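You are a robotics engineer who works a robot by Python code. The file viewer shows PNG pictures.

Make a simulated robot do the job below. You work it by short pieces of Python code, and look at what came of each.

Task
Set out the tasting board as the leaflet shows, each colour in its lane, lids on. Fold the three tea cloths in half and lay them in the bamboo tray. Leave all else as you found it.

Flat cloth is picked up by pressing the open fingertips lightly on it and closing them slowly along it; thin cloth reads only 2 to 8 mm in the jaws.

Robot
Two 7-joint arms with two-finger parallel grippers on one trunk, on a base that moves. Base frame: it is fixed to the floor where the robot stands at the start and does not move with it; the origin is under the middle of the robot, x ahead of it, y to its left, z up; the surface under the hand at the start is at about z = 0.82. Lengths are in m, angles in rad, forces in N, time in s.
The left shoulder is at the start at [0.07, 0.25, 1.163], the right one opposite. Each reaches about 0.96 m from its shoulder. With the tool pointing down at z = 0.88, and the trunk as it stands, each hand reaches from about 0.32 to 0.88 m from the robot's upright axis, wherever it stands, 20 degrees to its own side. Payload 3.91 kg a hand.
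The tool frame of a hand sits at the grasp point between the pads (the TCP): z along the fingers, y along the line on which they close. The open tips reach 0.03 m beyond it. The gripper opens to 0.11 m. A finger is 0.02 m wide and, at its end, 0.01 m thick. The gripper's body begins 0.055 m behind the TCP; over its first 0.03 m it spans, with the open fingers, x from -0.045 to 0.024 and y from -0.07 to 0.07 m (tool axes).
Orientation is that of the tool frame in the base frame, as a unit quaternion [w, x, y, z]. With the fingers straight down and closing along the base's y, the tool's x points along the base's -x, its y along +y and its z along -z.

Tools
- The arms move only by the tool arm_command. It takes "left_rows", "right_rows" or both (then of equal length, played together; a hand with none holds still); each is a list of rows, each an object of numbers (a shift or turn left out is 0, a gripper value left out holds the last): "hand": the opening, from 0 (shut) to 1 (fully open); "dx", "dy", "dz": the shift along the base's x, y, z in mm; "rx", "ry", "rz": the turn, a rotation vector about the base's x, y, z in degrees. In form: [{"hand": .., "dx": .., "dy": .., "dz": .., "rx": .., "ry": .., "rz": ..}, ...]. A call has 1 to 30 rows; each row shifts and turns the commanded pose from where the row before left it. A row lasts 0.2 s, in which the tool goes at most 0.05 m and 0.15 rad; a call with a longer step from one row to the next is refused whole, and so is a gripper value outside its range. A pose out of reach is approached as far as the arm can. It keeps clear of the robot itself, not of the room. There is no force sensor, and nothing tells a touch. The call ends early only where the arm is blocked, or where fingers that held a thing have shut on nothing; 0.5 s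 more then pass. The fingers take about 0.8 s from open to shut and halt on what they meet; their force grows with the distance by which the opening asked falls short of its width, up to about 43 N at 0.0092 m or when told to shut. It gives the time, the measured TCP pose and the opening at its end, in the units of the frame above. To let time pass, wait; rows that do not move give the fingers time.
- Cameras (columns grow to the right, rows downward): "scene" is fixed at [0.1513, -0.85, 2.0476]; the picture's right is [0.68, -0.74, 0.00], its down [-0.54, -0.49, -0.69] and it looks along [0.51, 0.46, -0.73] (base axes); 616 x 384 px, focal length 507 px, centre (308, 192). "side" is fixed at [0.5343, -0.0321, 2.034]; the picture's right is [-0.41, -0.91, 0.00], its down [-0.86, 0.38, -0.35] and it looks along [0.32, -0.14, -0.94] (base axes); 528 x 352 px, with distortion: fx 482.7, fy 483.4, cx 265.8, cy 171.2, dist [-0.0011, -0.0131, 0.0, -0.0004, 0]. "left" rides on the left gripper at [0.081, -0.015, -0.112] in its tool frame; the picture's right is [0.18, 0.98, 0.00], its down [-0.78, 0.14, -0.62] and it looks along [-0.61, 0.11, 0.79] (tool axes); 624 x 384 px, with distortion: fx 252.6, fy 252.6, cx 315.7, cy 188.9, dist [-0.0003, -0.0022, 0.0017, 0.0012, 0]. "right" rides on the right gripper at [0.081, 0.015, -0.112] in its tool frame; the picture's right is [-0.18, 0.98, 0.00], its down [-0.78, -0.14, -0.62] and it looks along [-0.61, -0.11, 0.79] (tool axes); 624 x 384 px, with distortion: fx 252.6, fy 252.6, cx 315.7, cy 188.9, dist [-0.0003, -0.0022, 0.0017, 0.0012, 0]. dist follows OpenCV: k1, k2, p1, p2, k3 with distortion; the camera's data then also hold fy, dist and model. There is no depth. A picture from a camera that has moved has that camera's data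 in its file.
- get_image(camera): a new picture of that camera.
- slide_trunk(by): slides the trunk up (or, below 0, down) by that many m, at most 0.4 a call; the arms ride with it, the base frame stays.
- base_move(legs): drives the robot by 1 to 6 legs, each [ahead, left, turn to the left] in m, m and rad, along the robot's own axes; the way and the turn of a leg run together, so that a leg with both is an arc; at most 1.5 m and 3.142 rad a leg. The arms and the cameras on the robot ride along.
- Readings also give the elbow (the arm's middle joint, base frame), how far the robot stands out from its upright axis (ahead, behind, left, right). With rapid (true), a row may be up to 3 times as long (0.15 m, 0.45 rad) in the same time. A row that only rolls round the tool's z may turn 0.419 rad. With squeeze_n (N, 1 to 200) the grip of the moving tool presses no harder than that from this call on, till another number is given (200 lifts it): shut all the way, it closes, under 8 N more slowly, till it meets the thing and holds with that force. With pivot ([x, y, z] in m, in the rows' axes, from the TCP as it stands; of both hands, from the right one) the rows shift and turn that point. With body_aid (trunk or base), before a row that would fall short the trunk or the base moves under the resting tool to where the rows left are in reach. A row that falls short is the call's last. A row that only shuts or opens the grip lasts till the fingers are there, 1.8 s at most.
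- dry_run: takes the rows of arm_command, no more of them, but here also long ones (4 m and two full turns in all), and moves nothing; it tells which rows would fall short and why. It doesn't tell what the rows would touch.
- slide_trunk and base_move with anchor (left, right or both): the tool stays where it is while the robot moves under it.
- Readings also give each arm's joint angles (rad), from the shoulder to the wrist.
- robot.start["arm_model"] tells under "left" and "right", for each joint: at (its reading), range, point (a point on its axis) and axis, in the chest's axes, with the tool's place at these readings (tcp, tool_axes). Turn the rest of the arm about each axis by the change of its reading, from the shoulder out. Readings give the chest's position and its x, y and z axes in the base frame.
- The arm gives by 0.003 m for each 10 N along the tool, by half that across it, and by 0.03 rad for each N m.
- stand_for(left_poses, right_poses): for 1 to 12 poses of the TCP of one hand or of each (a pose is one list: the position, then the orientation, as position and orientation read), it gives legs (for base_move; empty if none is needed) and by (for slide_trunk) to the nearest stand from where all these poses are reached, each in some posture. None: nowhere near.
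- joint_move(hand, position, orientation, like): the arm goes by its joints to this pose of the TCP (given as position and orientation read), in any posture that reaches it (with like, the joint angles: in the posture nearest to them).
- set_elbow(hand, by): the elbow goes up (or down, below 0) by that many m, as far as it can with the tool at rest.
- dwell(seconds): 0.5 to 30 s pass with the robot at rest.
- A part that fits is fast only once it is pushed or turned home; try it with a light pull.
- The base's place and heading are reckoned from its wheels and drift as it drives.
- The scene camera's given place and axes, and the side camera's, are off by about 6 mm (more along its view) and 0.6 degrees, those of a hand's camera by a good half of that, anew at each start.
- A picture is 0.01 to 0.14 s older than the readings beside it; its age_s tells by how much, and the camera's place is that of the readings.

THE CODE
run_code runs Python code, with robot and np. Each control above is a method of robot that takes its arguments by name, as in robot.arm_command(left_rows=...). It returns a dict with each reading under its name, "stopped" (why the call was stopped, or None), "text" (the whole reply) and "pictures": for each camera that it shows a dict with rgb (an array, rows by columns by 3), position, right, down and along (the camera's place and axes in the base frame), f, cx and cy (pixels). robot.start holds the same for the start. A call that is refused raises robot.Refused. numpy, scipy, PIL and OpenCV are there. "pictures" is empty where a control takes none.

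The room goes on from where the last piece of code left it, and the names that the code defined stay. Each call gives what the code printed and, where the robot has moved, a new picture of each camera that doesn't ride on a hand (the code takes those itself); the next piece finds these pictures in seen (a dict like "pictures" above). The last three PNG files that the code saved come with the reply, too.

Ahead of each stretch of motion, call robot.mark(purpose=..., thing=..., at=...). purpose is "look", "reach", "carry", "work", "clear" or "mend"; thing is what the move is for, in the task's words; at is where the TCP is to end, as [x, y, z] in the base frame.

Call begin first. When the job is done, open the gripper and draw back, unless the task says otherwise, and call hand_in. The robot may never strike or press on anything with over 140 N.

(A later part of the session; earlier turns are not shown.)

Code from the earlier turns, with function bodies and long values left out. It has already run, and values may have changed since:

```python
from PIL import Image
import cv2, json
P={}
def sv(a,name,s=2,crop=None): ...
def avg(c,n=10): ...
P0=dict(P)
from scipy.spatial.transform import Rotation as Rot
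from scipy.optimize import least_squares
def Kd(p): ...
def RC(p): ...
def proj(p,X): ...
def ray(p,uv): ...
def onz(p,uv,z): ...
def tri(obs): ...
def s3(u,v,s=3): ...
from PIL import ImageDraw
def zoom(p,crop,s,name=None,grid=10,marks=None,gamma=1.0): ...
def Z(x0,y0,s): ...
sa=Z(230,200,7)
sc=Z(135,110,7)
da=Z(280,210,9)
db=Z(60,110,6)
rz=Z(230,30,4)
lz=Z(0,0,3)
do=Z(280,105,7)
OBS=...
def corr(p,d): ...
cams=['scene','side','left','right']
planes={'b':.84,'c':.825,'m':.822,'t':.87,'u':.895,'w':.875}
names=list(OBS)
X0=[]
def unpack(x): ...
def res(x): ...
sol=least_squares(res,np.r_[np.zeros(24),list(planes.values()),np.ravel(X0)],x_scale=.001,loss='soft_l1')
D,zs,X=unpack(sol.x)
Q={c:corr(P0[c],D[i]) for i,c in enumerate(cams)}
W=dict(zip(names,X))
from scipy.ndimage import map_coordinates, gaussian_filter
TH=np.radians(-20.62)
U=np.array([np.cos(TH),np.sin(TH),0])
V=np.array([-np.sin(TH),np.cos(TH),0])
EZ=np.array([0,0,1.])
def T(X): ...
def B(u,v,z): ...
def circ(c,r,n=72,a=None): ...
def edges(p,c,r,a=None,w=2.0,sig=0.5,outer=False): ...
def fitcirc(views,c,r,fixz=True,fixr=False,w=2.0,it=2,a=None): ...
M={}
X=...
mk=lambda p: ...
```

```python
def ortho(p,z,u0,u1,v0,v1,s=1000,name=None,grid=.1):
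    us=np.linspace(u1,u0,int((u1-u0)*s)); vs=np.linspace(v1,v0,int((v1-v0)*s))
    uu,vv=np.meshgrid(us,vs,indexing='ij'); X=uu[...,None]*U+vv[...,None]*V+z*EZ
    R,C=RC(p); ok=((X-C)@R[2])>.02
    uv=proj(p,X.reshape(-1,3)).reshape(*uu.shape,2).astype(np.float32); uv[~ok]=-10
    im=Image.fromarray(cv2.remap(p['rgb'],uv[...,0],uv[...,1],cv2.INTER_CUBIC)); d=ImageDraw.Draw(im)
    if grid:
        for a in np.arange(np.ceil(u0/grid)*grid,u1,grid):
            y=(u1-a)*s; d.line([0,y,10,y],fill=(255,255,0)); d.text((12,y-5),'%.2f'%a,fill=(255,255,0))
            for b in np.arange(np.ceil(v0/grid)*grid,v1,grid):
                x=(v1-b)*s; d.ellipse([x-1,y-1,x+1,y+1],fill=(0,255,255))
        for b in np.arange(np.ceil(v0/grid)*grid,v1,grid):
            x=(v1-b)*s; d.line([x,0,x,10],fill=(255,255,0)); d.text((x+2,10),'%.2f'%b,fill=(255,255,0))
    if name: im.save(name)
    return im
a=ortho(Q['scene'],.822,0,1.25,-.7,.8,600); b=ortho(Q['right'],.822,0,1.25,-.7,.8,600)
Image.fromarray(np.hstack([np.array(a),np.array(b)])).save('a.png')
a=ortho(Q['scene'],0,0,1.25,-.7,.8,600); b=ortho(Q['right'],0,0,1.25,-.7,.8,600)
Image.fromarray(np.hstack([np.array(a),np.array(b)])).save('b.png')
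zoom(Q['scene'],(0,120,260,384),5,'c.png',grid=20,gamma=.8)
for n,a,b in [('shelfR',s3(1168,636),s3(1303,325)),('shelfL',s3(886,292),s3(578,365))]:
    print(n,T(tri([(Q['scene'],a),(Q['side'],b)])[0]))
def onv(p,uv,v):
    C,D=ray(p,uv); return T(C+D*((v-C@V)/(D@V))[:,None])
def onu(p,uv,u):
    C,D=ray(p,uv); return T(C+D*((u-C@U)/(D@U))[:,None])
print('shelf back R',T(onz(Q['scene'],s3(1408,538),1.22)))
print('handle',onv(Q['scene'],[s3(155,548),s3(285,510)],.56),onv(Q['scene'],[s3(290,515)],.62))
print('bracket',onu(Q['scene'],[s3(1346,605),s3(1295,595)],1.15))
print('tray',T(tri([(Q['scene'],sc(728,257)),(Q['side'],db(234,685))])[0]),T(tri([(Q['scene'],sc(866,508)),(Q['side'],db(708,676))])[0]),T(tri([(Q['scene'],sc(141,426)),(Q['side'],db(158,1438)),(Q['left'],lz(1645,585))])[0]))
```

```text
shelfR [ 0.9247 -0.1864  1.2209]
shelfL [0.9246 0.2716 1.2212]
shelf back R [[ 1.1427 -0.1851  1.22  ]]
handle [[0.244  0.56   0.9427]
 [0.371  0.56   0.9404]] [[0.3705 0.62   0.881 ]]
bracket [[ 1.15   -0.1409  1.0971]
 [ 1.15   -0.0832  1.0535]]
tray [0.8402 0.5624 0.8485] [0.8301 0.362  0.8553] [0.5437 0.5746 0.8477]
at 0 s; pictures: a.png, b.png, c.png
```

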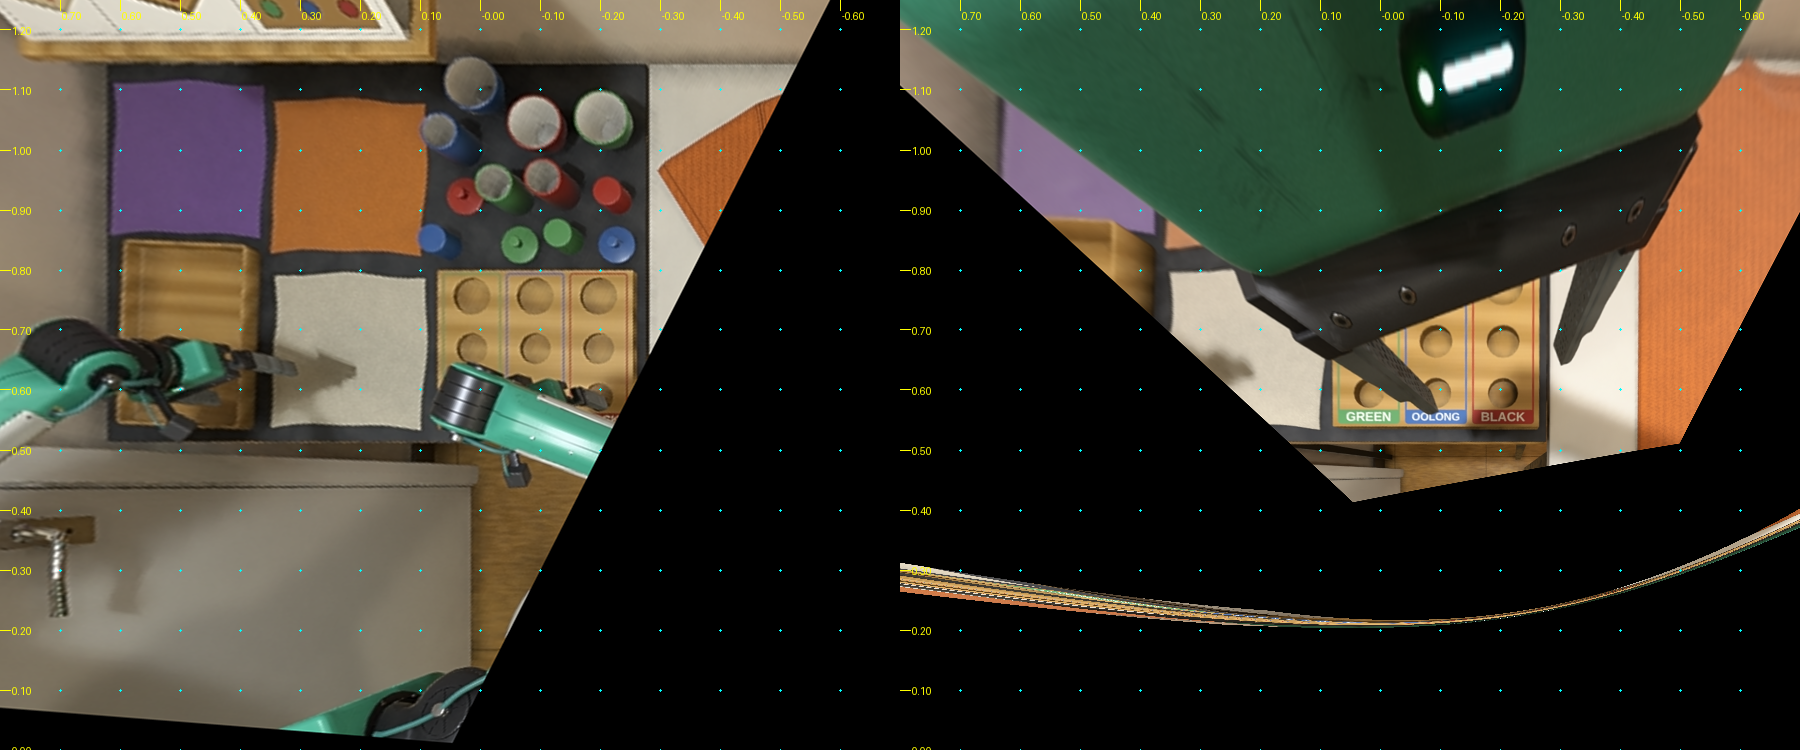

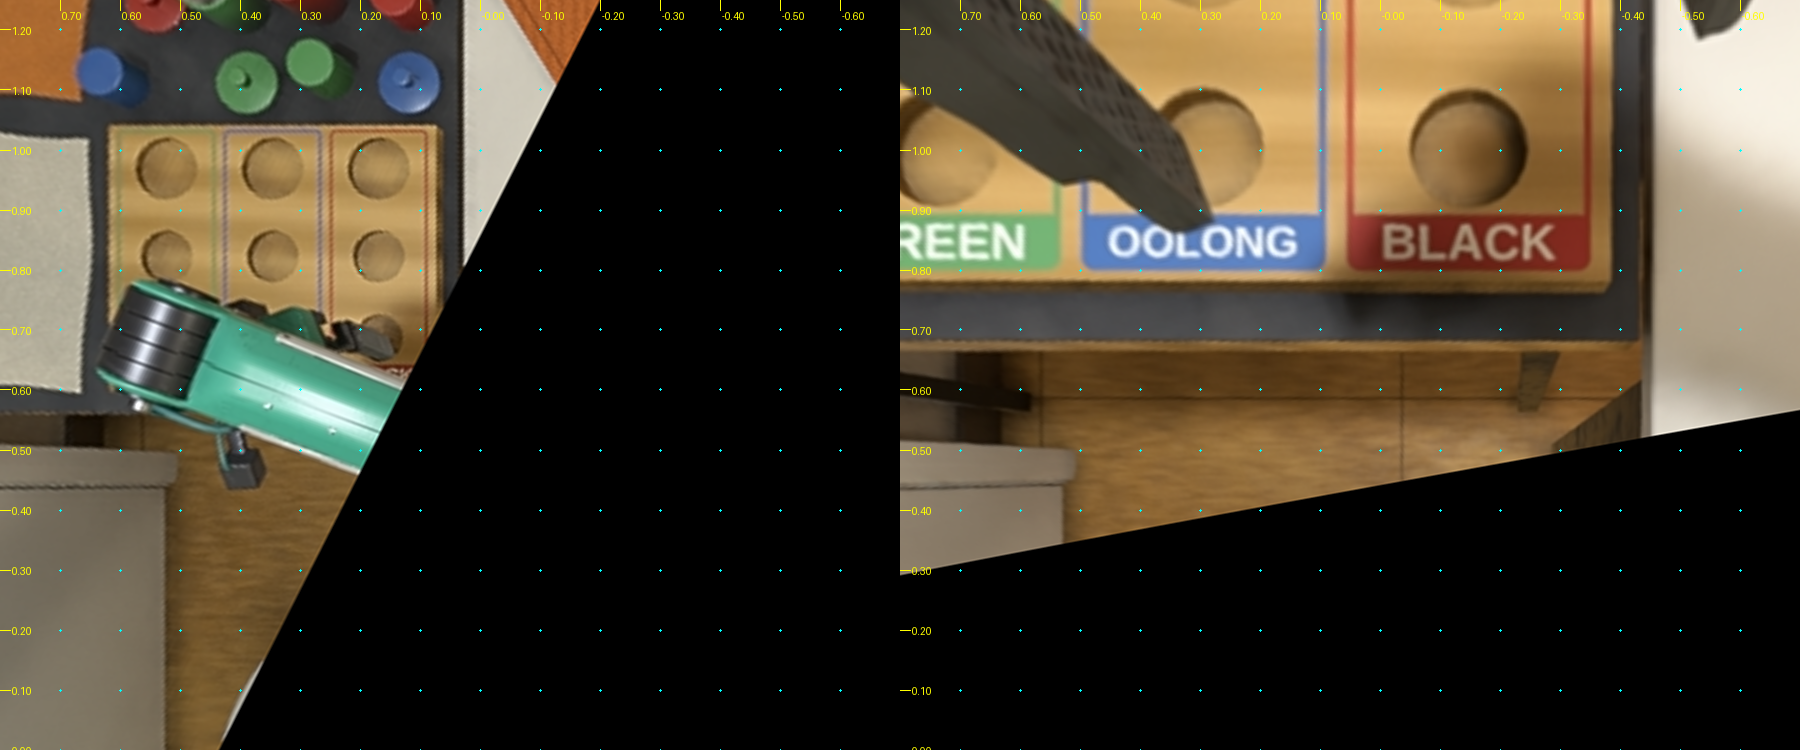

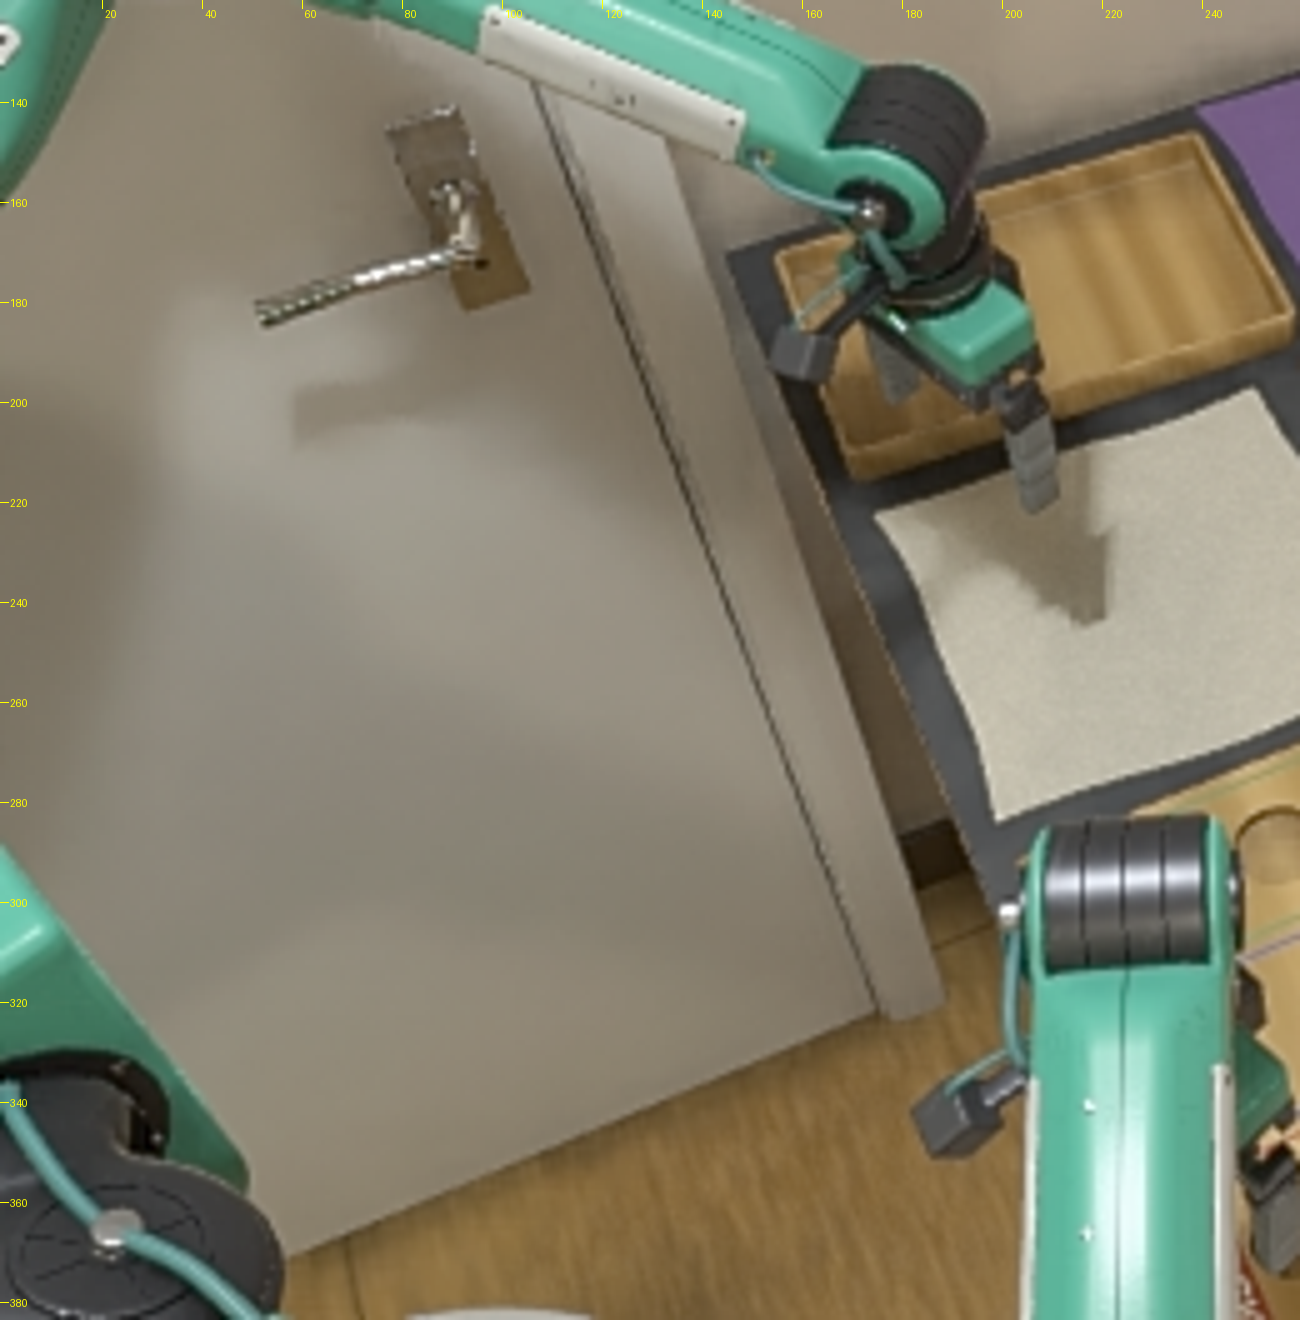

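```python
def quat(R): q=Rot.from_matrix(R).as_quat(); return [float(q[3]),float(q[0]),float(q[1]),float(q[2])]
def mat(q): return Rot.from_quat([q[1],q[2],q[3],q[0]]).as_matrix()
R0=np.diag([-1.,1,-1])
def ori(yaw,pitch=0,roll=0): # degrees; yaw from the table's depth axis, pitch>0: tips lean ahead
    return Rot.from_euler('z',TH+np.radians(yaw)).as_matrix()@Rot.from_euler('y',-np.radians(pitch)).as_matrix()@Rot.from_euler('x',np.radians(roll)).as_matrix()@R0
def pose(p,R): return [float(a) for a in p]+quat(R)
r=robot.dry_run(right_rows=[{'dx':200,'dy':50,'dz':-50}]); print(r.keys()); print(r['text'])
ps=[pose(B(1.081,-.02,.89),ori(-30)),pose(B(1.026,-.227,.89),ori(0)),pose(B(.585,0,.89),ori(0)),pose(B(.585,-.206,.89),ori(0))]
r=robot.stand_for(right_poses=ps); print(r)
r=robot.stand_for(left_poses=[pose(B(1.08,.55,.86),ori(0)),pose(B(.57,.47,.86),ori(0)),pose(B(.66,.11,.86),ori(0))]); print(r)
print(robot.start['text'])
```

```text
dict_keys(['stopped', 'text', 'every row is in reach', 'pictures'])
every row is in reach
{'stopped': None, 'text': 'legs: [[0.375, -0.075, 0.0]]\nby: 0.2', 'legs': [[0.375, -0.075, 0.0]], 'by': 0.2, 'pictures': {}}
{'stopped': None, 'text': 'legs: [[0.525, -0.075, 0.0], [0.0, 0.0, -0.262]]\nby: 0.2', 'legs': [[0.525, -0.075, 0.0], [0.0, 0.0, -0.262]], 'by': 0.2, 'pictures': {}}
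clock: 0.0
left_position: [0.6367, 0.0172, 0.9965]
left_orientation: [0.0, 0.0, 1.0, -0.003]
left_width: 0.1099
left_joint angles: [2.023, 0.168, -2.189, 1.429, -1.005, 1.154, -2.143]
left_elbow: [0.4319, 0.301, 1.3261]
right_position: [0.4353, -0.3823, 0.9873]
right_orientation: [0.004, 0.001, 1.0, 0.003]
right_width: 0.1099
right_joint angles: [1.072, 1.349, -0.967, 2.208, -1.592, 1.716, -2.316]
right_elbow: [0.1671, -0.6371, 1.123]
trunk travel left (down, up): [-0.598, 0.342]
robot x, y, heading: [0.001, 0.0003, -0.0]
stands out: [0.69, 0.29, 0.38, 0.72]
chest position: [0.0042, -0.0018, 1.1625]
chest axes: [[1.0, 0.0, -0.0036], [0.0, 1.0, 0.0016], [0.0036, -0.0016, 1.0]]
at 0 s; pictures: scene, side
```

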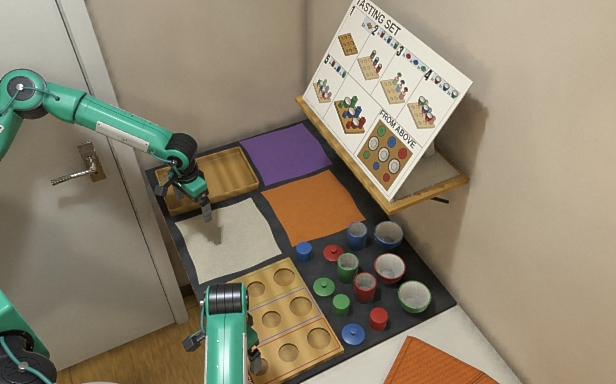

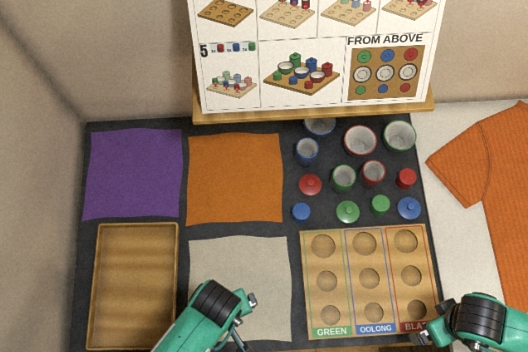

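```python
AM={s:{k:np.array(v) for k,v in robot.start['arm_model'][s].items()} for s in('left','right')}
def rodr(a,t):
    K=np.array([[0,-a[2],a[1]],[a[2],0,-a[0]],[-a[1],a[0],0]]); return np.eye(3)+np.sin(t)*K+(1-np.cos(t))*K@K
for s in AM: AM[s]['axis']=AM[s]['axis']/np.linalg.norm(AM[s]['axis'],axis=1)[:,None]
def fk(s,q,ch=None):
    m=AM[s]; R=np.eye(3); t=np.zeros(3)
    if ch is not None: R,t=ch[0].copy(),ch[1].copy()
    pts=[];ax=[]
    for i in range(7):
        p=R@m['point'][i]+t; a=R@m['axis'][i]; pts.append(p); ax.append(a)
        Ri=rodr(a,q[i]-m['at'][i]); R=Ri@R; t=Ri@(t-p)+p
    return R@m['tcp']+t,R@m['tool_axes'].T,np.array(pts),np.array(ax)
def jac(p,pts,ax): return np.vstack([np.cross(ax,p-pts).T,ax.T])
def chest(u,v,hd,z=1.1625): return Rot.from_euler('z',TH+np.radians(hd)).as_matrix(),B(u,v,z)
def ik(s,q,p,R,ch,it=60,elb=None):
    q=np.array(q,float); lo,hi=AM[s]['range'].T
    for k in range(it):
        pp,RR,pts,ax=fk(s,q,ch); e=np.r_[p-pp,Rot.from_matrix(R@RR.T).as_rotvec()]
        J=jac(pp,pts,ax)
        if elb is not None:
            Je=np.zeros(7); Je[:3]=np.cross(ax[:3],pts[3]-pts[:3])[:,2]; J=np.vstack([J,Je*.3]); e=np.r_[e,.3*(elb-pts[3][2])]
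        if np.abs(e).max()<1e-4: break
        dq=J.T@np.linalg.solve(J@J.T+1e-4*np.eye(len(J)),e)
        blk=((q<=lo+.021)&(dq<0))|((q>=hi-.021)&(dq>0))
        if blk.any():
            J[:,blk]=0; dq=J.T@np.linalg.solve(J@J.T+1e-4*np.eye(len(J)),e)
        dq*=min(1,.3/max(1e-9,np.abs(dq).max())); q=np.clip(q+dq,lo+.02,hi-.02)
    return q,np.linalg.norm(e[:3]),np.linalg.norm(e[3:6]),pts
def slerp(Ra,Rb,t): return Rot.from_rotvec(t*Rot.from_matrix(Rb@Ra.T).as_rotvec()).as_matrix()@Ra
def follow(s,q,p,R,ch):
    p0,Ra,_,_=fk(s,q,ch); n=int(max(np.linalg.norm(p-p0)/.03,Rot.from_matrix(R@Ra.T).magnitude()/.1))+1
    for t in np.linspace(0,1,n+1)[1:]: q,e,er,pts=ik(s,q,p0+t*(p-p0),slerp(Ra,R,t),ch,it=25)
    return q,e,er,pts
for s in AM:
    m=AM[s]; print(s,np.linalg.norm(m['point'][3]-m['point'][1]),np.linalg.norm(m['point'][5]-m['point'][3]),np.linalg.norm(m['point'][5]-m['point'][1]),np.linalg.norm(m['tcp']-m['point'][5]))
seq=[('cupG',.917,-.064,.895,30),('Gb',.752,0,.905,30),('cupR',.925,-.141,.895,0),('Rb',.752,-.206,.905,0),('cupB',.998,.022,.895,0),('Bb',.752,-.102,.905,0),
('lidR',.919,.018,.87,0),('Rb',.752,-.206,.95,0),('lidB',.839,-.232,.87,0),
('bowlB',1.081,-.02,.885,0),('Bm',.666,-.102,.9,35),('bowlG',1.026,-.227,.885,0),('Gm',.666,0,.9,35),('bowlR',1.019,-.12,.885,0),('Rm',.666,-.206,.9,35),
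('tinB',.838,.05,.875,0),('Bf',.585,-.102,.885,0),('Gf',.585,0,.885,0),('Rf',.585,-.206,.885,0)]
for ch in [chest(.27,.08,0),chest(.27,.08,0,1.26),chest(.2,.05,20)]:
    q=AM['right']['at']; print()
    for n,u,v,z,y in seq:
        q,e,er,pts=follow('right',q,B(u,v,z),ori(y),ch); print(n,np.round(q,2),round(e,4),round(er,3),T(pts[3]).round(2))
```

```text
left 0.40050220973173173 0.3705143182118607 0.6080894835466241 0.19001542042686959
right 0.4004769281743956 0.37046933746263 0.3831583223681825 0.19002157772211029

cupG [ 1.2   0.49 -1.21  1.48 -1.91  1.71 -2.76] 0.0 0.0 [ 0.68 -0.34  1.04]
Gb [ 1.11  0.51 -1.22  1.99 -1.9   1.82 -2.3 ] 0.0 0.0 [ 0.66 -0.35  1.01]
cupR [ 1.15  0.61 -1.13  1.48 -1.93  1.72 -2.37] 0.0 0.0 [ 0.65 -0.38  1.04]
Rb [ 0.98  1.01 -1.06  2.08 -1.83  1.71 -2.17] 0.0 0.0 [ 0.53 -0.5   1.05]
cupB [ 1.27  0.17 -1.19  1.01 -1.99  1.68 -2.38] 0.0 0.0 [ 0.72 -0.22  1.05]
Bb [ 1.02  0.76 -1.11  2.07 -1.89  1.81 -1.95] 0.0 0.0 [ 0.6  -0.43  1.01]
lidR [ 1.16  0.31 -1.2   1.37 -2.01  1.71 -2.18] 0.0 0.0 [ 0.69 -0.27  1.02]
Rb [ 1.04  1.01 -0.99  2.1  -1.75  1.8  -2.15] 0.0 0.0 [ 0.54 -0.5   1.06]
lidB [ 0.99  0.91 -1.06  1.78 -1.9   1.67 -2.38] 0.0 0.0 [ 0.56 -0.47  1.03]
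bowlB [ 1.38 -0.04 -1.16  0.36 -2.02  1.53 -2.78] 0.0001 0.0 [ 0.73 -0.13  1.1 ]
Bm [ 0.97  0.83 -1.15  2.32 -1.89  1.8  -2.39] 0.0 0.0 [ 0.57 -0.45  1.01]
bowlG [ 1.23  0.51 -1.1   0.98 -1.98  1.65 -2.76] 0.0 0.0 [ 0.68 -0.35  1.05]
Gm [ 1.01  0.53 -1.22  2.22 -1.93  1.88 -2.2 ] 0.0 0.0 [ 0.64 -0.35  0.98]
bowlR [ 1.23  0.38 -1.12  1.03 -2.    1.67 -2.59] 0.0 0.0 [ 0.7  -0.3   1.05]
Rm [ 0.9   1.15 -1.06  2.33 -1.83  1.66 -2.65] 0.0 0.0 [ 0.48 -0.53  1.06]
tinB [ 1.07  0.31 -1.16  1.64 -2.04  1.81 -1.98] 0.0 0.0 [ 0.68 -0.27  0.99]
Bf [ 0.85  0.85 -1.16  2.49 -1.98  1.82 -1.65] 0.0117 0.002 [ 0.55 -0.46  0.99]
Gf [ 0.89  0.5  -1.25  2.41 -2.02  1.96 -1.42] 0.0 0.0 [ 0.62 -0.34  0.94]
Rf [ 1.11  1.29 -1.44  2.49 -1.89  1.48 -1.93] 0.0169 0.003 [ 0.45 -0.55  1.11]

cupG [ 1.08  0.47 -1.26  1.4  -2.    1.56 -2.81] 0.0 0.0 [ 0.66 -0.33  1.1 ]
Gb [ 0.97  0.52 -1.31  1.91 -2.07  1.68 -2.37] 0.0 0.0 [ 0.63 -0.35  1.07]
cupR [ 1.03  0.58 -1.17  1.4  -2.02  1.57 -2.42] 0.0 0.0 [ 0.64 -0.37  1.09]
Rb [ 0.84  0.99 -1.14  2.   -1.99  1.55 -2.21] 0.0 0.0 [ 0.52 -0.49  1.11]
cupB [ 1.16  0.13 -1.21  0.9  -2.07  1.53 -2.44] 0.0 0.0 [ 0.7  -0.2   1.11]
Bb [ 0.88  0.75 -1.19  1.99 -2.06  1.66 -2.02] 0.0 0.0 [ 0.58 -0.43  1.07]
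lidR [ 1.04  0.28 -1.23  1.27 -2.1   1.57 -2.24] 0.0 0.0 [ 0.68 -0.26  1.07]
Rb [ 0.89  1.   -1.09  2.05 -1.93  1.63 -2.19] 0.0 0.0 [ 0.52 -0.5   1.12]
lidB [ 0.88  0.87 -1.13  1.67 -2.    1.5  -2.42] 0.0 0.0 [ 0.55 -0.46  1.1 ]
bowlB [ 1.26 -0.03 -1.19  0.35 -2.05  1.41 -2.78] 0.0119 0.009 [ 0.72 -0.08  1.17]
Bm [ 0.85  0.84 -1.3   2.22 -2.11  1.62 -2.45] 0.0 0.0 [ 0.55 -0.45  1.08]
bowlG [ 1.14  0.46 -1.16  0.86 -1.99  1.48 -2.81] 0.0 0.0 [ 0.67 -0.33  1.12]
Gm [ 0.9   0.56 -1.36  2.13 -2.14  1.72 -2.28] 0.0 0.0 [ 0.61 -0.36  1.05]
bowlR [ 1.14  0.34 -1.17  0.91 -2.03  1.5  -2.64] 0.0 0.0 [ 0.69 -0.28  1.11]
Rm [ 0.8   1.13 -1.23  2.24 -2.05  1.48 -2.68] 0.0 0.0 [ 0.48 -0.52  1.13]
tinB [ 0.95  0.31 -1.22  1.54 -2.16  1.66 -2.04] 0.0 0.0 [ 0.65 -0.27  1.04]
Bf [ 0.64  0.87 -1.26  2.4  -2.27  1.68 -1.75] 0.0 0.0 [ 0.5  -0.46  1.05]
Gf [ 0.68  0.55 -1.32  2.3  -2.31  1.84 -1.6 ] 0.0 0.0 [ 0.56 -0.36  0.99]
Rf [ 0.59  1.22 -1.2   2.41 -2.19  1.44 -1.96] 0.0 0.0 [ 0.43 -0.54  1.14]

cupG [ 1.12  0.86 -1.1   1.53 -1.86  1.67 -2.73] 0.0 0.0 [ 0.68 -0.35  1.05]
Gb [ 1.04  0.87 -1.11  2.03 -1.85  1.75 -2.26] 0.0 0.0 [ 0.67 -0.36  1.04]
cupR [ 1.06  0.99 -1.04  1.53 -1.84  1.66 -2.34] 0.0 0.0 [ 0.66 -0.39  1.06]
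Rb [ 0.86  1.43 -1.01  2.12 -1.72  1.5  -2.13] 0.0 0.0 [ 0.54 -0.51  1.12]
cupB [ 1.22  0.55 -1.1   1.08 -1.96  1.67 -2.35] 0.0 0.0 [ 0.73 -0.23  1.05]
Bb [ 0.92  1.14 -1.    2.11 -1.81  1.67 -1.91] 0.0 0.0 [ 0.61 -0.44  1.06]
lidR [ 1.1   0.67 -1.08  1.43 -1.96  1.69 -2.15] 0.0 0.0 [ 0.7  -0.28  1.02]
Rb [ 0.89  1.43 -0.92  2.13 -1.65  1.6  -2.13] 0.0 0.0 [ 0.54 -0.51  1.13]
lidB [ 0.84  1.3  -0.98  1.81 -1.77  1.5  -2.33] 0.0 0.0 [ 0.57 -0.49  1.09]
bowlB [ 1.33  0.39 -1.08  0.54 -2.02  1.57 -2.7 ] 0.0 0.0 [ 0.74 -0.16  1.08]
Bm [ 0.85  1.21 -1.02  2.36 -1.83  1.64 -2.34] 0.0 0.0 [ 0.59 -0.46  1.07]
bowlG [ 1.13  0.89 -0.98  1.04 -1.92  1.63 -2.73] 0.0 0.0 [ 0.68 -0.36  1.06]
Gm [ 0.94  0.87 -1.08  2.26 -1.89  1.8  -2.15] 0.0 0.0 [ 0.66 -0.36  1.01]
bowlR [ 1.15  0.75 -1.01  1.09 -1.96  1.66 -2.56] 0.0 0.0 [ 0.7  -0.31  1.05]
Rm [ 0.73  1.57 -0.99  2.36 -1.75  1.39 -2.6 ] 0.0 0.0 [ 0.5  -0.53  1.16]
tinB [ 1.01  0.66 -1.03  1.68 -1.99  1.77 -1.94] 0.0 0.0 [ 0.69 -0.28  1.  ]
Bf [ 0.78  1.21 -1.08  2.49 -1.93  1.61 -1.58] 0.023 0.004 [ 0.58 -0.47  1.06]
Gf [ 0.86  0.84 -1.14  2.45 -1.96  1.83 -1.34] 0.0 0.0 [ 0.65 -0.35  0.99]
Rf [ 1.19  1.65 -1.59  2.49 -1.87  1.31 -1.91] 0.0256 0.005 [ 0.47 -0.54  1.17]
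at 0 s; pictures: none, as the robot has not moved
```

```python
ch0=chest(0,0,20.62); ch1=chest(.28,.08,0)
for tgt in [(.48,.08,.99),(.48,.14,.99),(.48,.19,.99),(.5,.19,.97)]:
    q,e,er,pts=follow('left',AM['left']['at'],np.array(tgt),R0,ch0)
    p1,_,pts1,_=fk('left',q,ch1)
    print(tgt,q.round(2),round(e,4),T(pts[3]).round(3),'after',T(p1).round(3),T(pts1[3]).round(3),T(pts1[5]).round(3))
# left arm over the cloths
ch=ch1
q0=follow('left',AM['left']['at'],np.array((.48,.14,.99)),R0,ch0)[0]
for yaw in (0,90,-90):
  q=q0; print(yaw)
  for n,u,v,z in [('wR',.66,.11,.85),('wL',.66,.33,.85),('wF',.77,.28,.85),('wN',.55,.28,.85),('trN',.57,.47,.86),('trF',.81,.47,.86),('oR',.95,.11,.85),('oRup',.95,.22,.95),('oL',.95,.33,.85),('pL',.98,.56,.85),('pR',.98,.38,.85),('pF',1.09,.43,.85)]:
    q,e,er,pts=follow('left',q,B(u,v,z),ori(yaw),ch); print(n,np.round(q,2),round(e,4),round(er,3),T(pts[3]).round(2))
```

```text
(0.48, 0.08, 0.99) [ 2.21  0.35 -2.27  2.01 -1.12  0.97 -1.85] 0.0 [0.222 0.483 1.381] after [0.76 0.16 0.99] [0.658 0.454 1.381] [0.76 0.16 1.18]
(0.48, 0.14, 0.99) [ 2.24  0.49 -2.34  2.07 -1.17  0.99 -1.92] 0.0 [0.181 0.526 1.377] after [0.76 0.22 0.99] [0.635 0.508 1.377] [0.76 0.22 1.18]
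(0.48, 0.19, 0.99) [ 2.27  0.61 -2.39  2.1  -1.2   1.02 -2.  ] 0.0 [0.143 0.557 1.369] after [0.76 0.27 0.99] [0.61  0.551 1.369] [0.76 0.27 1.18]
(0.5, 0.19, 0.97) [ 2.22  0.59 -2.4   2.04 -1.22  0.99 -2.03] 0.0 [0.16  0.555 1.357] after [0.78 0.27 0.97] [0.625 0.543 1.357] [0.78 0.27 1.16]
0
wR [ 2.02  0.05 -2.39  2.15 -1.54  0.69 -1.27] 0.0 0.0 [0.71 0.34 1.33]
wL [ 2.02  0.82 -2.54  2.34 -1.8   0.91 -1.69] 0.0 0.0 [0.61 0.62 1.27]
wF [ 1.94  0.61 -2.4   2.02 -1.54  0.9  -1.88] 0.0 0.0 [0.66 0.55 1.27]
wN [ 1.81  0.67 -2.43  2.49 -2.05  1.01 -1.26] 0.0397 0.007 [0.66 0.57 1.23]
trN [ 2.08  1.7  -2.49  2.49 -1.95  1.38 -2.29] 0.0 0.0 [0.32 0.73 1.13]
trF [ 1.95  1.03 -2.39  1.85 -1.5   1.06 -2.42] 0.0 0.0 [0.55 0.67 1.23]
oR [ 1.68  0.15 -2.12  1.22 -1.26  1.12 -2.18] 0.0 0.0 [0.74 0.37 1.2 ]
oRup [ 1.86  0.4  -2.11  1.4  -1.22  1.22 -2.28] 0.0 0.0 [0.71 0.47 1.26]
oL [ 1.73  0.57 -2.19  1.39 -1.31  1.08 -2.42] 0.0 0.0 [0.69 0.53 1.21]
pL [ 1.67  0.78 -2.17  1.06 -1.23  1.16 -2.96] 0.0 0.0 [0.64 0.6  1.18]
pR [ 1.71  0.59 -2.18  1.25 -1.27  1.11 -2.59] 0.0 0.0 [0.69 0.54 1.2 ]
pF [ 1.41  0.39 -1.6   0.54 -1.57  1.4  -2.98] 0.0081 0.002 [0.72 0.46 1.1 ]
90
wR [ 2.19 -0.15 -2.55  2.15 -1.35  0.41  0.24] 0.0 0.0 [0.68 0.26 1.38]
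wL [ 2.02  0.81 -2.55  2.34 -1.8   0.91 -0.12] 0.0 0.0 [0.61 0.62 1.27]
wF [ 1.94  0.61 -2.4   2.02 -1.54  0.9  -0.31] 0.0 0.0 [0.66 0.55 1.27]
wN [ 1.81  0.67 -2.43  2.49 -2.05  1.01  0.31] 0.0397 0.007 [0.66 0.57 1.23]
trN [ 2.08  1.7  -2.49  2.49 -1.95  1.38 -0.72] 0.0 0.0 [0.32 0.73 1.13]
trF [ 1.95  1.03 -2.39  1.85 -1.5   1.06 -0.85] 0.0 0.0 [0.55 0.67 1.23]
oR [ 1.68  0.15 -2.12  1.22 -1.26  1.12 -0.61] 0.0 0.0 [0.74 0.37 1.2 ]
oRup [ 1.86  0.4  -2.11  1.4  -1.22  1.22 -0.71] 0.0 0.0 [0.71 0.47 1.26]
oL [ 1.73  0.57 -2.19  1.39 -1.31  1.08 -0.85] 0.0 0.0 [0.69 0.53 1.21]
pL [ 1.67  0.78 -2.17  1.06 -1.23  1.16 -1.39] 0.0 0.0 [0.64 0.6  1.18]
pR [ 1.71  0.59 -2.18  1.25 -1.27  1.11 -1.01] 0.0 0.0 [0.69 0.54 1.2 ]
pF [ 1.5   0.31 -2.07  0.43 -1.12  1.31 -1.5 ] 0.0 0.0 [0.73 0.44 1.13]
-90
wR [ 1.92  0.16 -2.28  2.15 -1.61  0.84 -2.84] 0.0 0.0 [0.72 0.38 1.29]
wL [ 1.97  0.67 -2.55  2.4  -1.94  0.87 -2.98] 0.0484 0.017 [0.65 0.57 1.27]
wF [ 1.97  0.4  -2.55  2.19 -1.77  0.72 -2.98] 0.0887 0.04 [0.69 0.48 1.29]
wN [ 1.91  0.56 -2.55  2.49 -2.06  0.88 -2.75] 0.0397 0.007 [0.68 0.54 1.26]
trN [ 1.75  0.93 -2.55  2.49 -2.24  1.04 -2.98] 0.1425 0.036 [0.59 0.65 1.19]
trF [ 1.89  0.61 -2.55  2.25 -1.97  0.84 -2.98] 0.2206 0.09 [0.65 0.58 1.24]
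oR [ 2.2   0.32 -2.55  1.68 -1.56  0.71 -2.98] 0.1931 0.667 [0.68 0.5  1.31]
oRup [ 2.67  0.45 -2.55  2.01 -1.51  0.46 -2.98] 0.2233 0.803 [0.57 0.55 1.42]
oL [ 1.89  0.31 -2.55  2.   -1.78  0.68 -2.98] 0.2289 0.114 [0.7  0.48 1.26]
pL [ 1.77  0.42 -2.55  1.91 -1.93  0.69 -2.98] 0.3532 0.194 [0.65 0.59 1.22]
pR [ 1.87  0.27 -2.55  1.93 -1.77  0.65 -2.98] 0.269 0.152 [0.68 0.54 1.25]
pF [ 1.8   0.25 -2.55  1.81 -1.8   0.62 -2.98] 0.358 0.203 [0.68 0.53 1.24]
at 0 s; pictures: none, as the robot has not moved
```

```python
S=dict(robot.start); LOG=[]
def upd(r,show=True):
    global S
    S={**S,**r}; LOG.append({k:v for k,v in r.items() if k not in('pictures',)})
    if r.get('stopped'): print('STOPPED',r['stopped'])
    if show: st()
    return r
def st():
    for s in('left','right'):
        print(s,'T',T(S[s+'_position']).round(4),'w',S[s+'_width'],'q',np.round(S[s+'_joint angles'],2),'elb',T(S[s+'_elbow']).round(3))
    print('t',S['clock'],'base',S['robot x, y, heading'],'chest z',S['chest position'][2])
def cur(s): return np.array(S[s+'_position'],float),mat(S[s+'_orientation'])
def torows(s,samples):
    p,R=cur(s); rows=[]
    for pp,RR,h in samples:
        d=(pp-p)*1000; w=np.degrees(Rot.from_matrix(RR@R.T).as_rotvec())
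        row=dict(zip(['dx','dy','dz','rx','ry','rz'],[round(float(a),3) for a in np.r_[d,w]]))
        if h is not None: row['hand']=float(np.clip(h/.11,0,1))
        rows.append(row); p,R=pp,RR
    return rows
def curve(pts,rad=.04):
    # polyline with rounded corners, densely sampled
    pts=[np.array(p,float) for p in pts]; out=[pts[0]]
    for i in range(1,len(pts)-1):
        a,b,c=pts[i-1:i+2]; la=np.linalg.norm(b-a); lc=np.linalg.norm(c-b)
        ra=min(rad,la*.5); rc=min(rad,lc*.5); A=b+(a-b)/max(la,1e-9)*ra; C=b+(c-b)/max(lc,1e-9)*rc
        out+=[(1-t)**2*A+2*t*(1-t)*b+t*t*C for t in np.linspace(0,1,12)]
    out.append(pts[-1]); out=np.array(out); L=np.r_[0,np.cumsum(np.linalg.norm(np.diff(out,axis=0),axis=1))]
    return out,L
def plan(s,pts,R=None,w=None,step=.04,rad=.04,n=None,rspan=(0,1),start=None):
    p0,Ra=cur(s) if start is None else start
    R=Ra if R is None else R
    C,L=curve([p0]+list(pts),rad); ang=Rot.from_matrix(R@Ra.T).magnitude()
    if n is None: n=max(1,int(np.ceil(max(L[-1]/step,ang/.115/(rspan[1]-rspan[0]))*1.2)))
    t=np.linspace(0,1,n+1)[1:]; f=t-.2*np.sin(2*np.pi*t)/(2*np.pi)
    out=[]
    for x in f:
        p=np.array([np.interp(x*L[-1],L,C[:,k]) for k in range(3)])
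        out.append((p,slerp(Ra,R,np.clip((x-rspan[0])/(rspan[1]-rspan[0]),0,1)),w))
    return out
def run(left=None,right=None,show=True,**kw):
    a={}
    if left: a['left_rows']=torows('left',left)
    if right: a['right_rows']=torows('right',right)
    if left and right:
        n=max(len(left),len(right))
        for k in a: a[k]+=[{'dx':0}]*(n-len(a[k]))
    return upd(robot.arm_command(**a,**kw),show)
def mark(purpose,thing,at): robot.mark(purpose=purpose,thing=thing,at=[round(float(x),4) for x in at])
tgt=np.array([.525,.02,.9965])
mark('reach','tasting board (draw the left hand in before driving up)',tgt)
r=run(left=plan('left',[tgt],R0))
print(r['text'])
q,e,er,pts=follow('left',AM['left']['at'],tgt,R0,ch0); print(q.round(3),T(pts[3]))
```

```text
left T [0.4826 0.2035 0.9974] w 0.1099 q [ 2.15  0.23 -2.2   1.82 -1.05  1.03 -1.88] elb [0.263 0.447 1.37 ]
right T [ 0.5419 -0.2044  0.9873] w 0.1099 q [ 1.07  1.35 -0.97  2.21 -1.59  1.72 -2.32] elb [ 0.38  -0.536  1.122]
t 1.8 base [0.001, 0.0003, -0.0] chest z 1.1622
clock: 1.8
left_position: [0.5234, 0.0205, 0.9974]
left_orientation: [0.0, 0.0, 1.0, -0.003]
left_width: 0.1099
left_joint angles: [2.155, 0.23, -2.201, 1.822, -1.054, 1.028, -1.881]
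left_elbow: [0.4038, 0.3261, 1.3699]
right_position: [0.4352, -0.3821, 0.9873]
right_orientation: [0.003, 0.001, 1.0, 0.004]
right_width: 0.1099
right_joint angles: [1.072, 1.347, -0.967, 2.206, -1.592, 1.716, -2.316]
right_elbow: [0.167, -0.636, 1.122]
left joints allow a turn about the tool's z of: [1.222, -5.236]
trunk travel left (down, up): [-0.598, 0.342]
robot x, y, heading: [0.001, 0.0003, -0.0]
stands out: [0.57, 0.29, 0.4, 0.72]
chest position: [0.0038, -0.0017, 1.1622]
chest axes: [[1.0, 0.0, -0.0032], [0.0, 1.0, 0.0015], [0.0032, -0.0015, 1.0]]
[ 2.14   0.211 -2.207  1.785 -1.045  1.036 -1.901] [0.265  0.4419 1.3666]
at 2 s; pictures: scene, side
```

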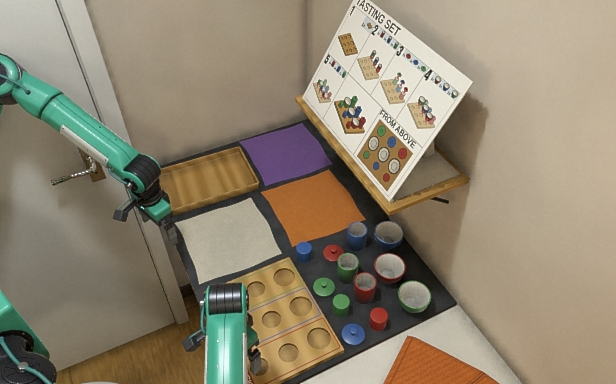

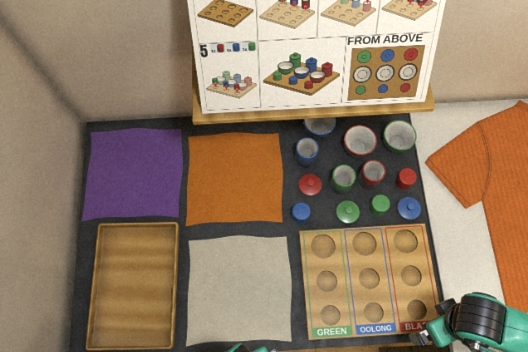

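```python
s5=Z(0,120,5)
print('door foot',T(tri([(Q['scene'],s5(880,1015)),(Q['left'],lz(1200,70))])[0]),T(onz(Q['scene'],[s5(880,1015),s5(945,1000),s5(890,1022),s5(290,1255),s5(915,890)],0)))
def legs_for(wps,state):
    x,y,h=state; out=[]
    for u,v,hd in wps:
        p=B(u,v,0); th=TH+np.radians(hd); dth=th-h
        d=Rot.from_euler('z',-(h+dth/2)).apply([p[0]-x,p[1]-y,0])[:2]/np.sinc(dth/2/np.pi)
        out.append([round(float(d[0]),4),round(float(d[1]),4),round(float(dth),4)]); x,y,h=p[0],p[1],th
    return out
def simlegs(legs,state,pts):
    x,y,h=state; Rb=Rot.from_euler('z',-h); loc=Rb.apply(np.array(pts)-[x,y,0]); out=[]
    for a,l,t in legs:
        for k in range(20):
            d=Rot.from_euler('z',h+t/40).apply([a/20,l/20,0]); x+=d[0];y+=d[1];h+=t/20
            out.append(T(np.vstack([[x,y,0],Rot.from_euler('z',h).apply(loc)+[x,y,0]])))
    return np.array(out)
legs=legs_for([(.28,.04,0)],S['robot x, y, heading']); print(legs)
o=simlegs(legs,S['robot x, y, heading'],[S['left_elbow'],S['left_position'],S['right_position']]); print(o[::2,:,:2].reshape(-1,8).round(3))
legs=legs_for([(.11,.008,8),(.28,.06,0)],S['robot x, y, heading']); print(legs)
o=simlegs(legs,S['robot x, y, heading'],[S['left_elbow'],S['left_position'],S['right_position']]); print(o[1::3,:,:2].reshape(-1,8).round(3))
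```

```text
door foot [0.4426 0.4973 0.0352] [[ 0.4375  0.5204  0.    ]
 [ 0.4936  0.5086  0.    ]
 [ 0.4434  0.5098  0.    ]
 [-0.0622  0.5276  0.    ]
 [ 0.504   0.6297  0.    ]]
[[0.2832, -0.0113, -0.3599]]
[[ 0.014  0.005  0.285  0.447  0.5    0.199  0.552 -0.21 ]
 [ 0.042  0.013  0.328  0.445  0.534  0.189  0.571 -0.221]
 [ 0.069  0.02   0.37   0.441  0.567  0.179  0.589 -0.233]
 [ 0.097  0.026  0.413  0.436  0.6    0.167  0.608 -0.246]
 [ 0.125  0.031  0.455  0.429  0.633  0.153  0.626 -0.259]
 [ 0.153  0.035  0.498  0.421  0.665  0.139  0.643 -0.273]
 [ 0.181  0.038  0.54   0.412  0.697  0.123  0.66  -0.287]
 [ 0.209  0.04   0.581  0.4    0.728  0.107  0.676 -0.302]
 [ 0.237  0.041  0.622  0.388  0.758  0.089  0.692 -0.318]
 [ 0.266  0.04   0.663  0.373  0.788  0.07   0.707 -0.334]]
[[0.1078, -0.0199, -0.2203], [0.1734, 0.04, -0.1396]]
[[ 0.012  0.002  0.284  0.443  0.498  0.195  0.548 -0.214]
 [ 0.028  0.005  0.314  0.436  0.52   0.181  0.557 -0.23 ]
 [ 0.044  0.006  0.345  0.428  0.542  0.166  0.565 -0.245]
 [ 0.061  0.008  0.375  0.419  0.563  0.151  0.573 -0.261]
 [ 0.077  0.008  0.405  0.41   0.584  0.135  0.58  -0.277]
 [ 0.094  0.008  0.434  0.399  0.605  0.118  0.587 -0.294]
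 [ 0.11   0.008  0.464  0.387  0.624  0.101  0.593 -0.31 ]
 [ 0.135  0.017  0.496  0.388  0.651  0.099  0.611 -0.311]
 [ 0.16   0.026  0.529  0.39   0.678  0.097  0.63  -0.312]
 [ 0.186  0.034  0.562  0.39   0.705  0.094  0.648 -0.314]
 [ 0.211  0.042  0.595  0.39   0.732  0.091  0.666 -0.316]
 [ 0.237  0.049  0.628  0.389  0.758  0.088  0.684 -0.318]
 [ 0.263  0.056  0.661  0.387  0.785  0.083  0.702 -0.32 ]]
at 2 s; pictures: none, as the robot has not moved
```

```python
mark('reach','tasting board (drive up to the table)',B(.715,-.322,.987))
r=upd(robot.base_move(legs=legs)); print(r['text'])
```

```text
left T [0.8019 0.0724 0.9971] w 0.1099 q [ 2.15  0.23 -2.2   1.82 -1.06  1.03 -1.88] elb [0.687 0.378 1.37 ]
right T [ 0.708  -0.3292  0.9876] w 0.1099 q [ 1.07  1.35 -0.97  2.21 -1.59  1.72 -2.32] elb [ 0.437 -0.58   1.123]
t 4.9 base [0.2793, -0.0414, -0.373] chest z 1.1623
clock: 4.9
left_position: [0.776, -0.2146, 0.9971]
left_orientation: [0.0, 0.186, 0.983, -0.001]
left_width: 0.1099
left_joint angles: [2.155, 0.229, -2.203, 1.82, -1.056, 1.028, -1.881]
left_elbow: [0.7761, 0.1121, 1.3701]
right_position: [0.5467, -0.5574, 0.9876]
right_orientation: [0.004, 0.185, 0.983, 0.003]
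right_width: 0.1099
right_joint angles: [1.073, 1.349, -0.967, 2.206, -1.59, 1.716, -2.316]
right_elbow: [0.205, -0.6971, 1.1229]
trunk travel left (down, up): [-0.597, 0.343]
robot x, y, heading: [0.2793, -0.0414, -0.373]
stands out: [0.57, 0.29, 0.4, 0.72]
chest position: [0.2835, -0.046, 1.1623]
chest axes: [[0.9314, -0.3639, -0.0029], [0.3639, 0.9314, 0.0015], [0.0022, -0.0025, 1.0]]
at 5 s; pictures: scene, side
```

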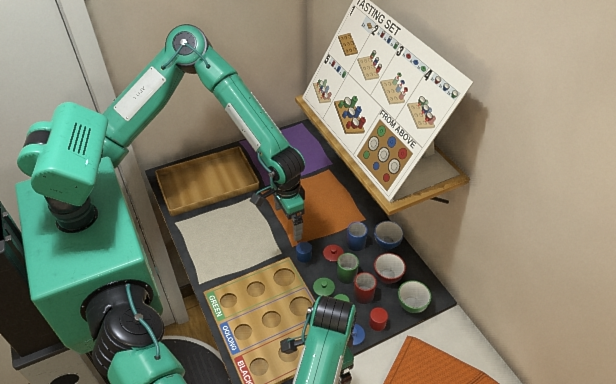

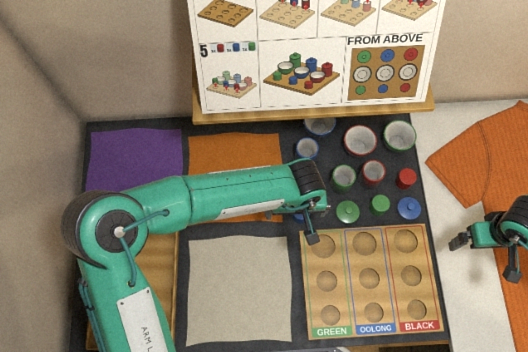

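```python
VIEWS=[]
def snap(s,n=3,tag=''):
    p=avg(s,n)
    if s in('left','right'):
        p['tcp']=cur(s); p['side']=s; p['tag']=tag; p['w']=S[s+'_width']; VIEWS.append(p)
        return p
    return corr(p,D[cams.index(s)])
def vis(p,X):
    R,C=RC(p); Y=(X-C)@R.T; return X[(Y[:,2]>.02)&(np.hypot(Y[:,0],Y[:,1])<1.8*Y[:,2])]
def mk(p,MM=None): 
    MM=M if MM is None else MM
    return [proj(p,vis(p,circ(*MM[n]))) for n in MM if len(vis(p,circ(*MM[n])))]
L1=snap('left');R1=snap('right')
zoom(L1,(0,0,624,300),3,'a.png',grid=20,marks=mk(L1))
zoom(R1,(0,0,624,300),3,'b.png',grid=20,marks=mk(R1))
sv(snap('scene')['rgb'],'c.png',3)
```

```text
at 5 s; pictures: a.png, b.png, c.png
```

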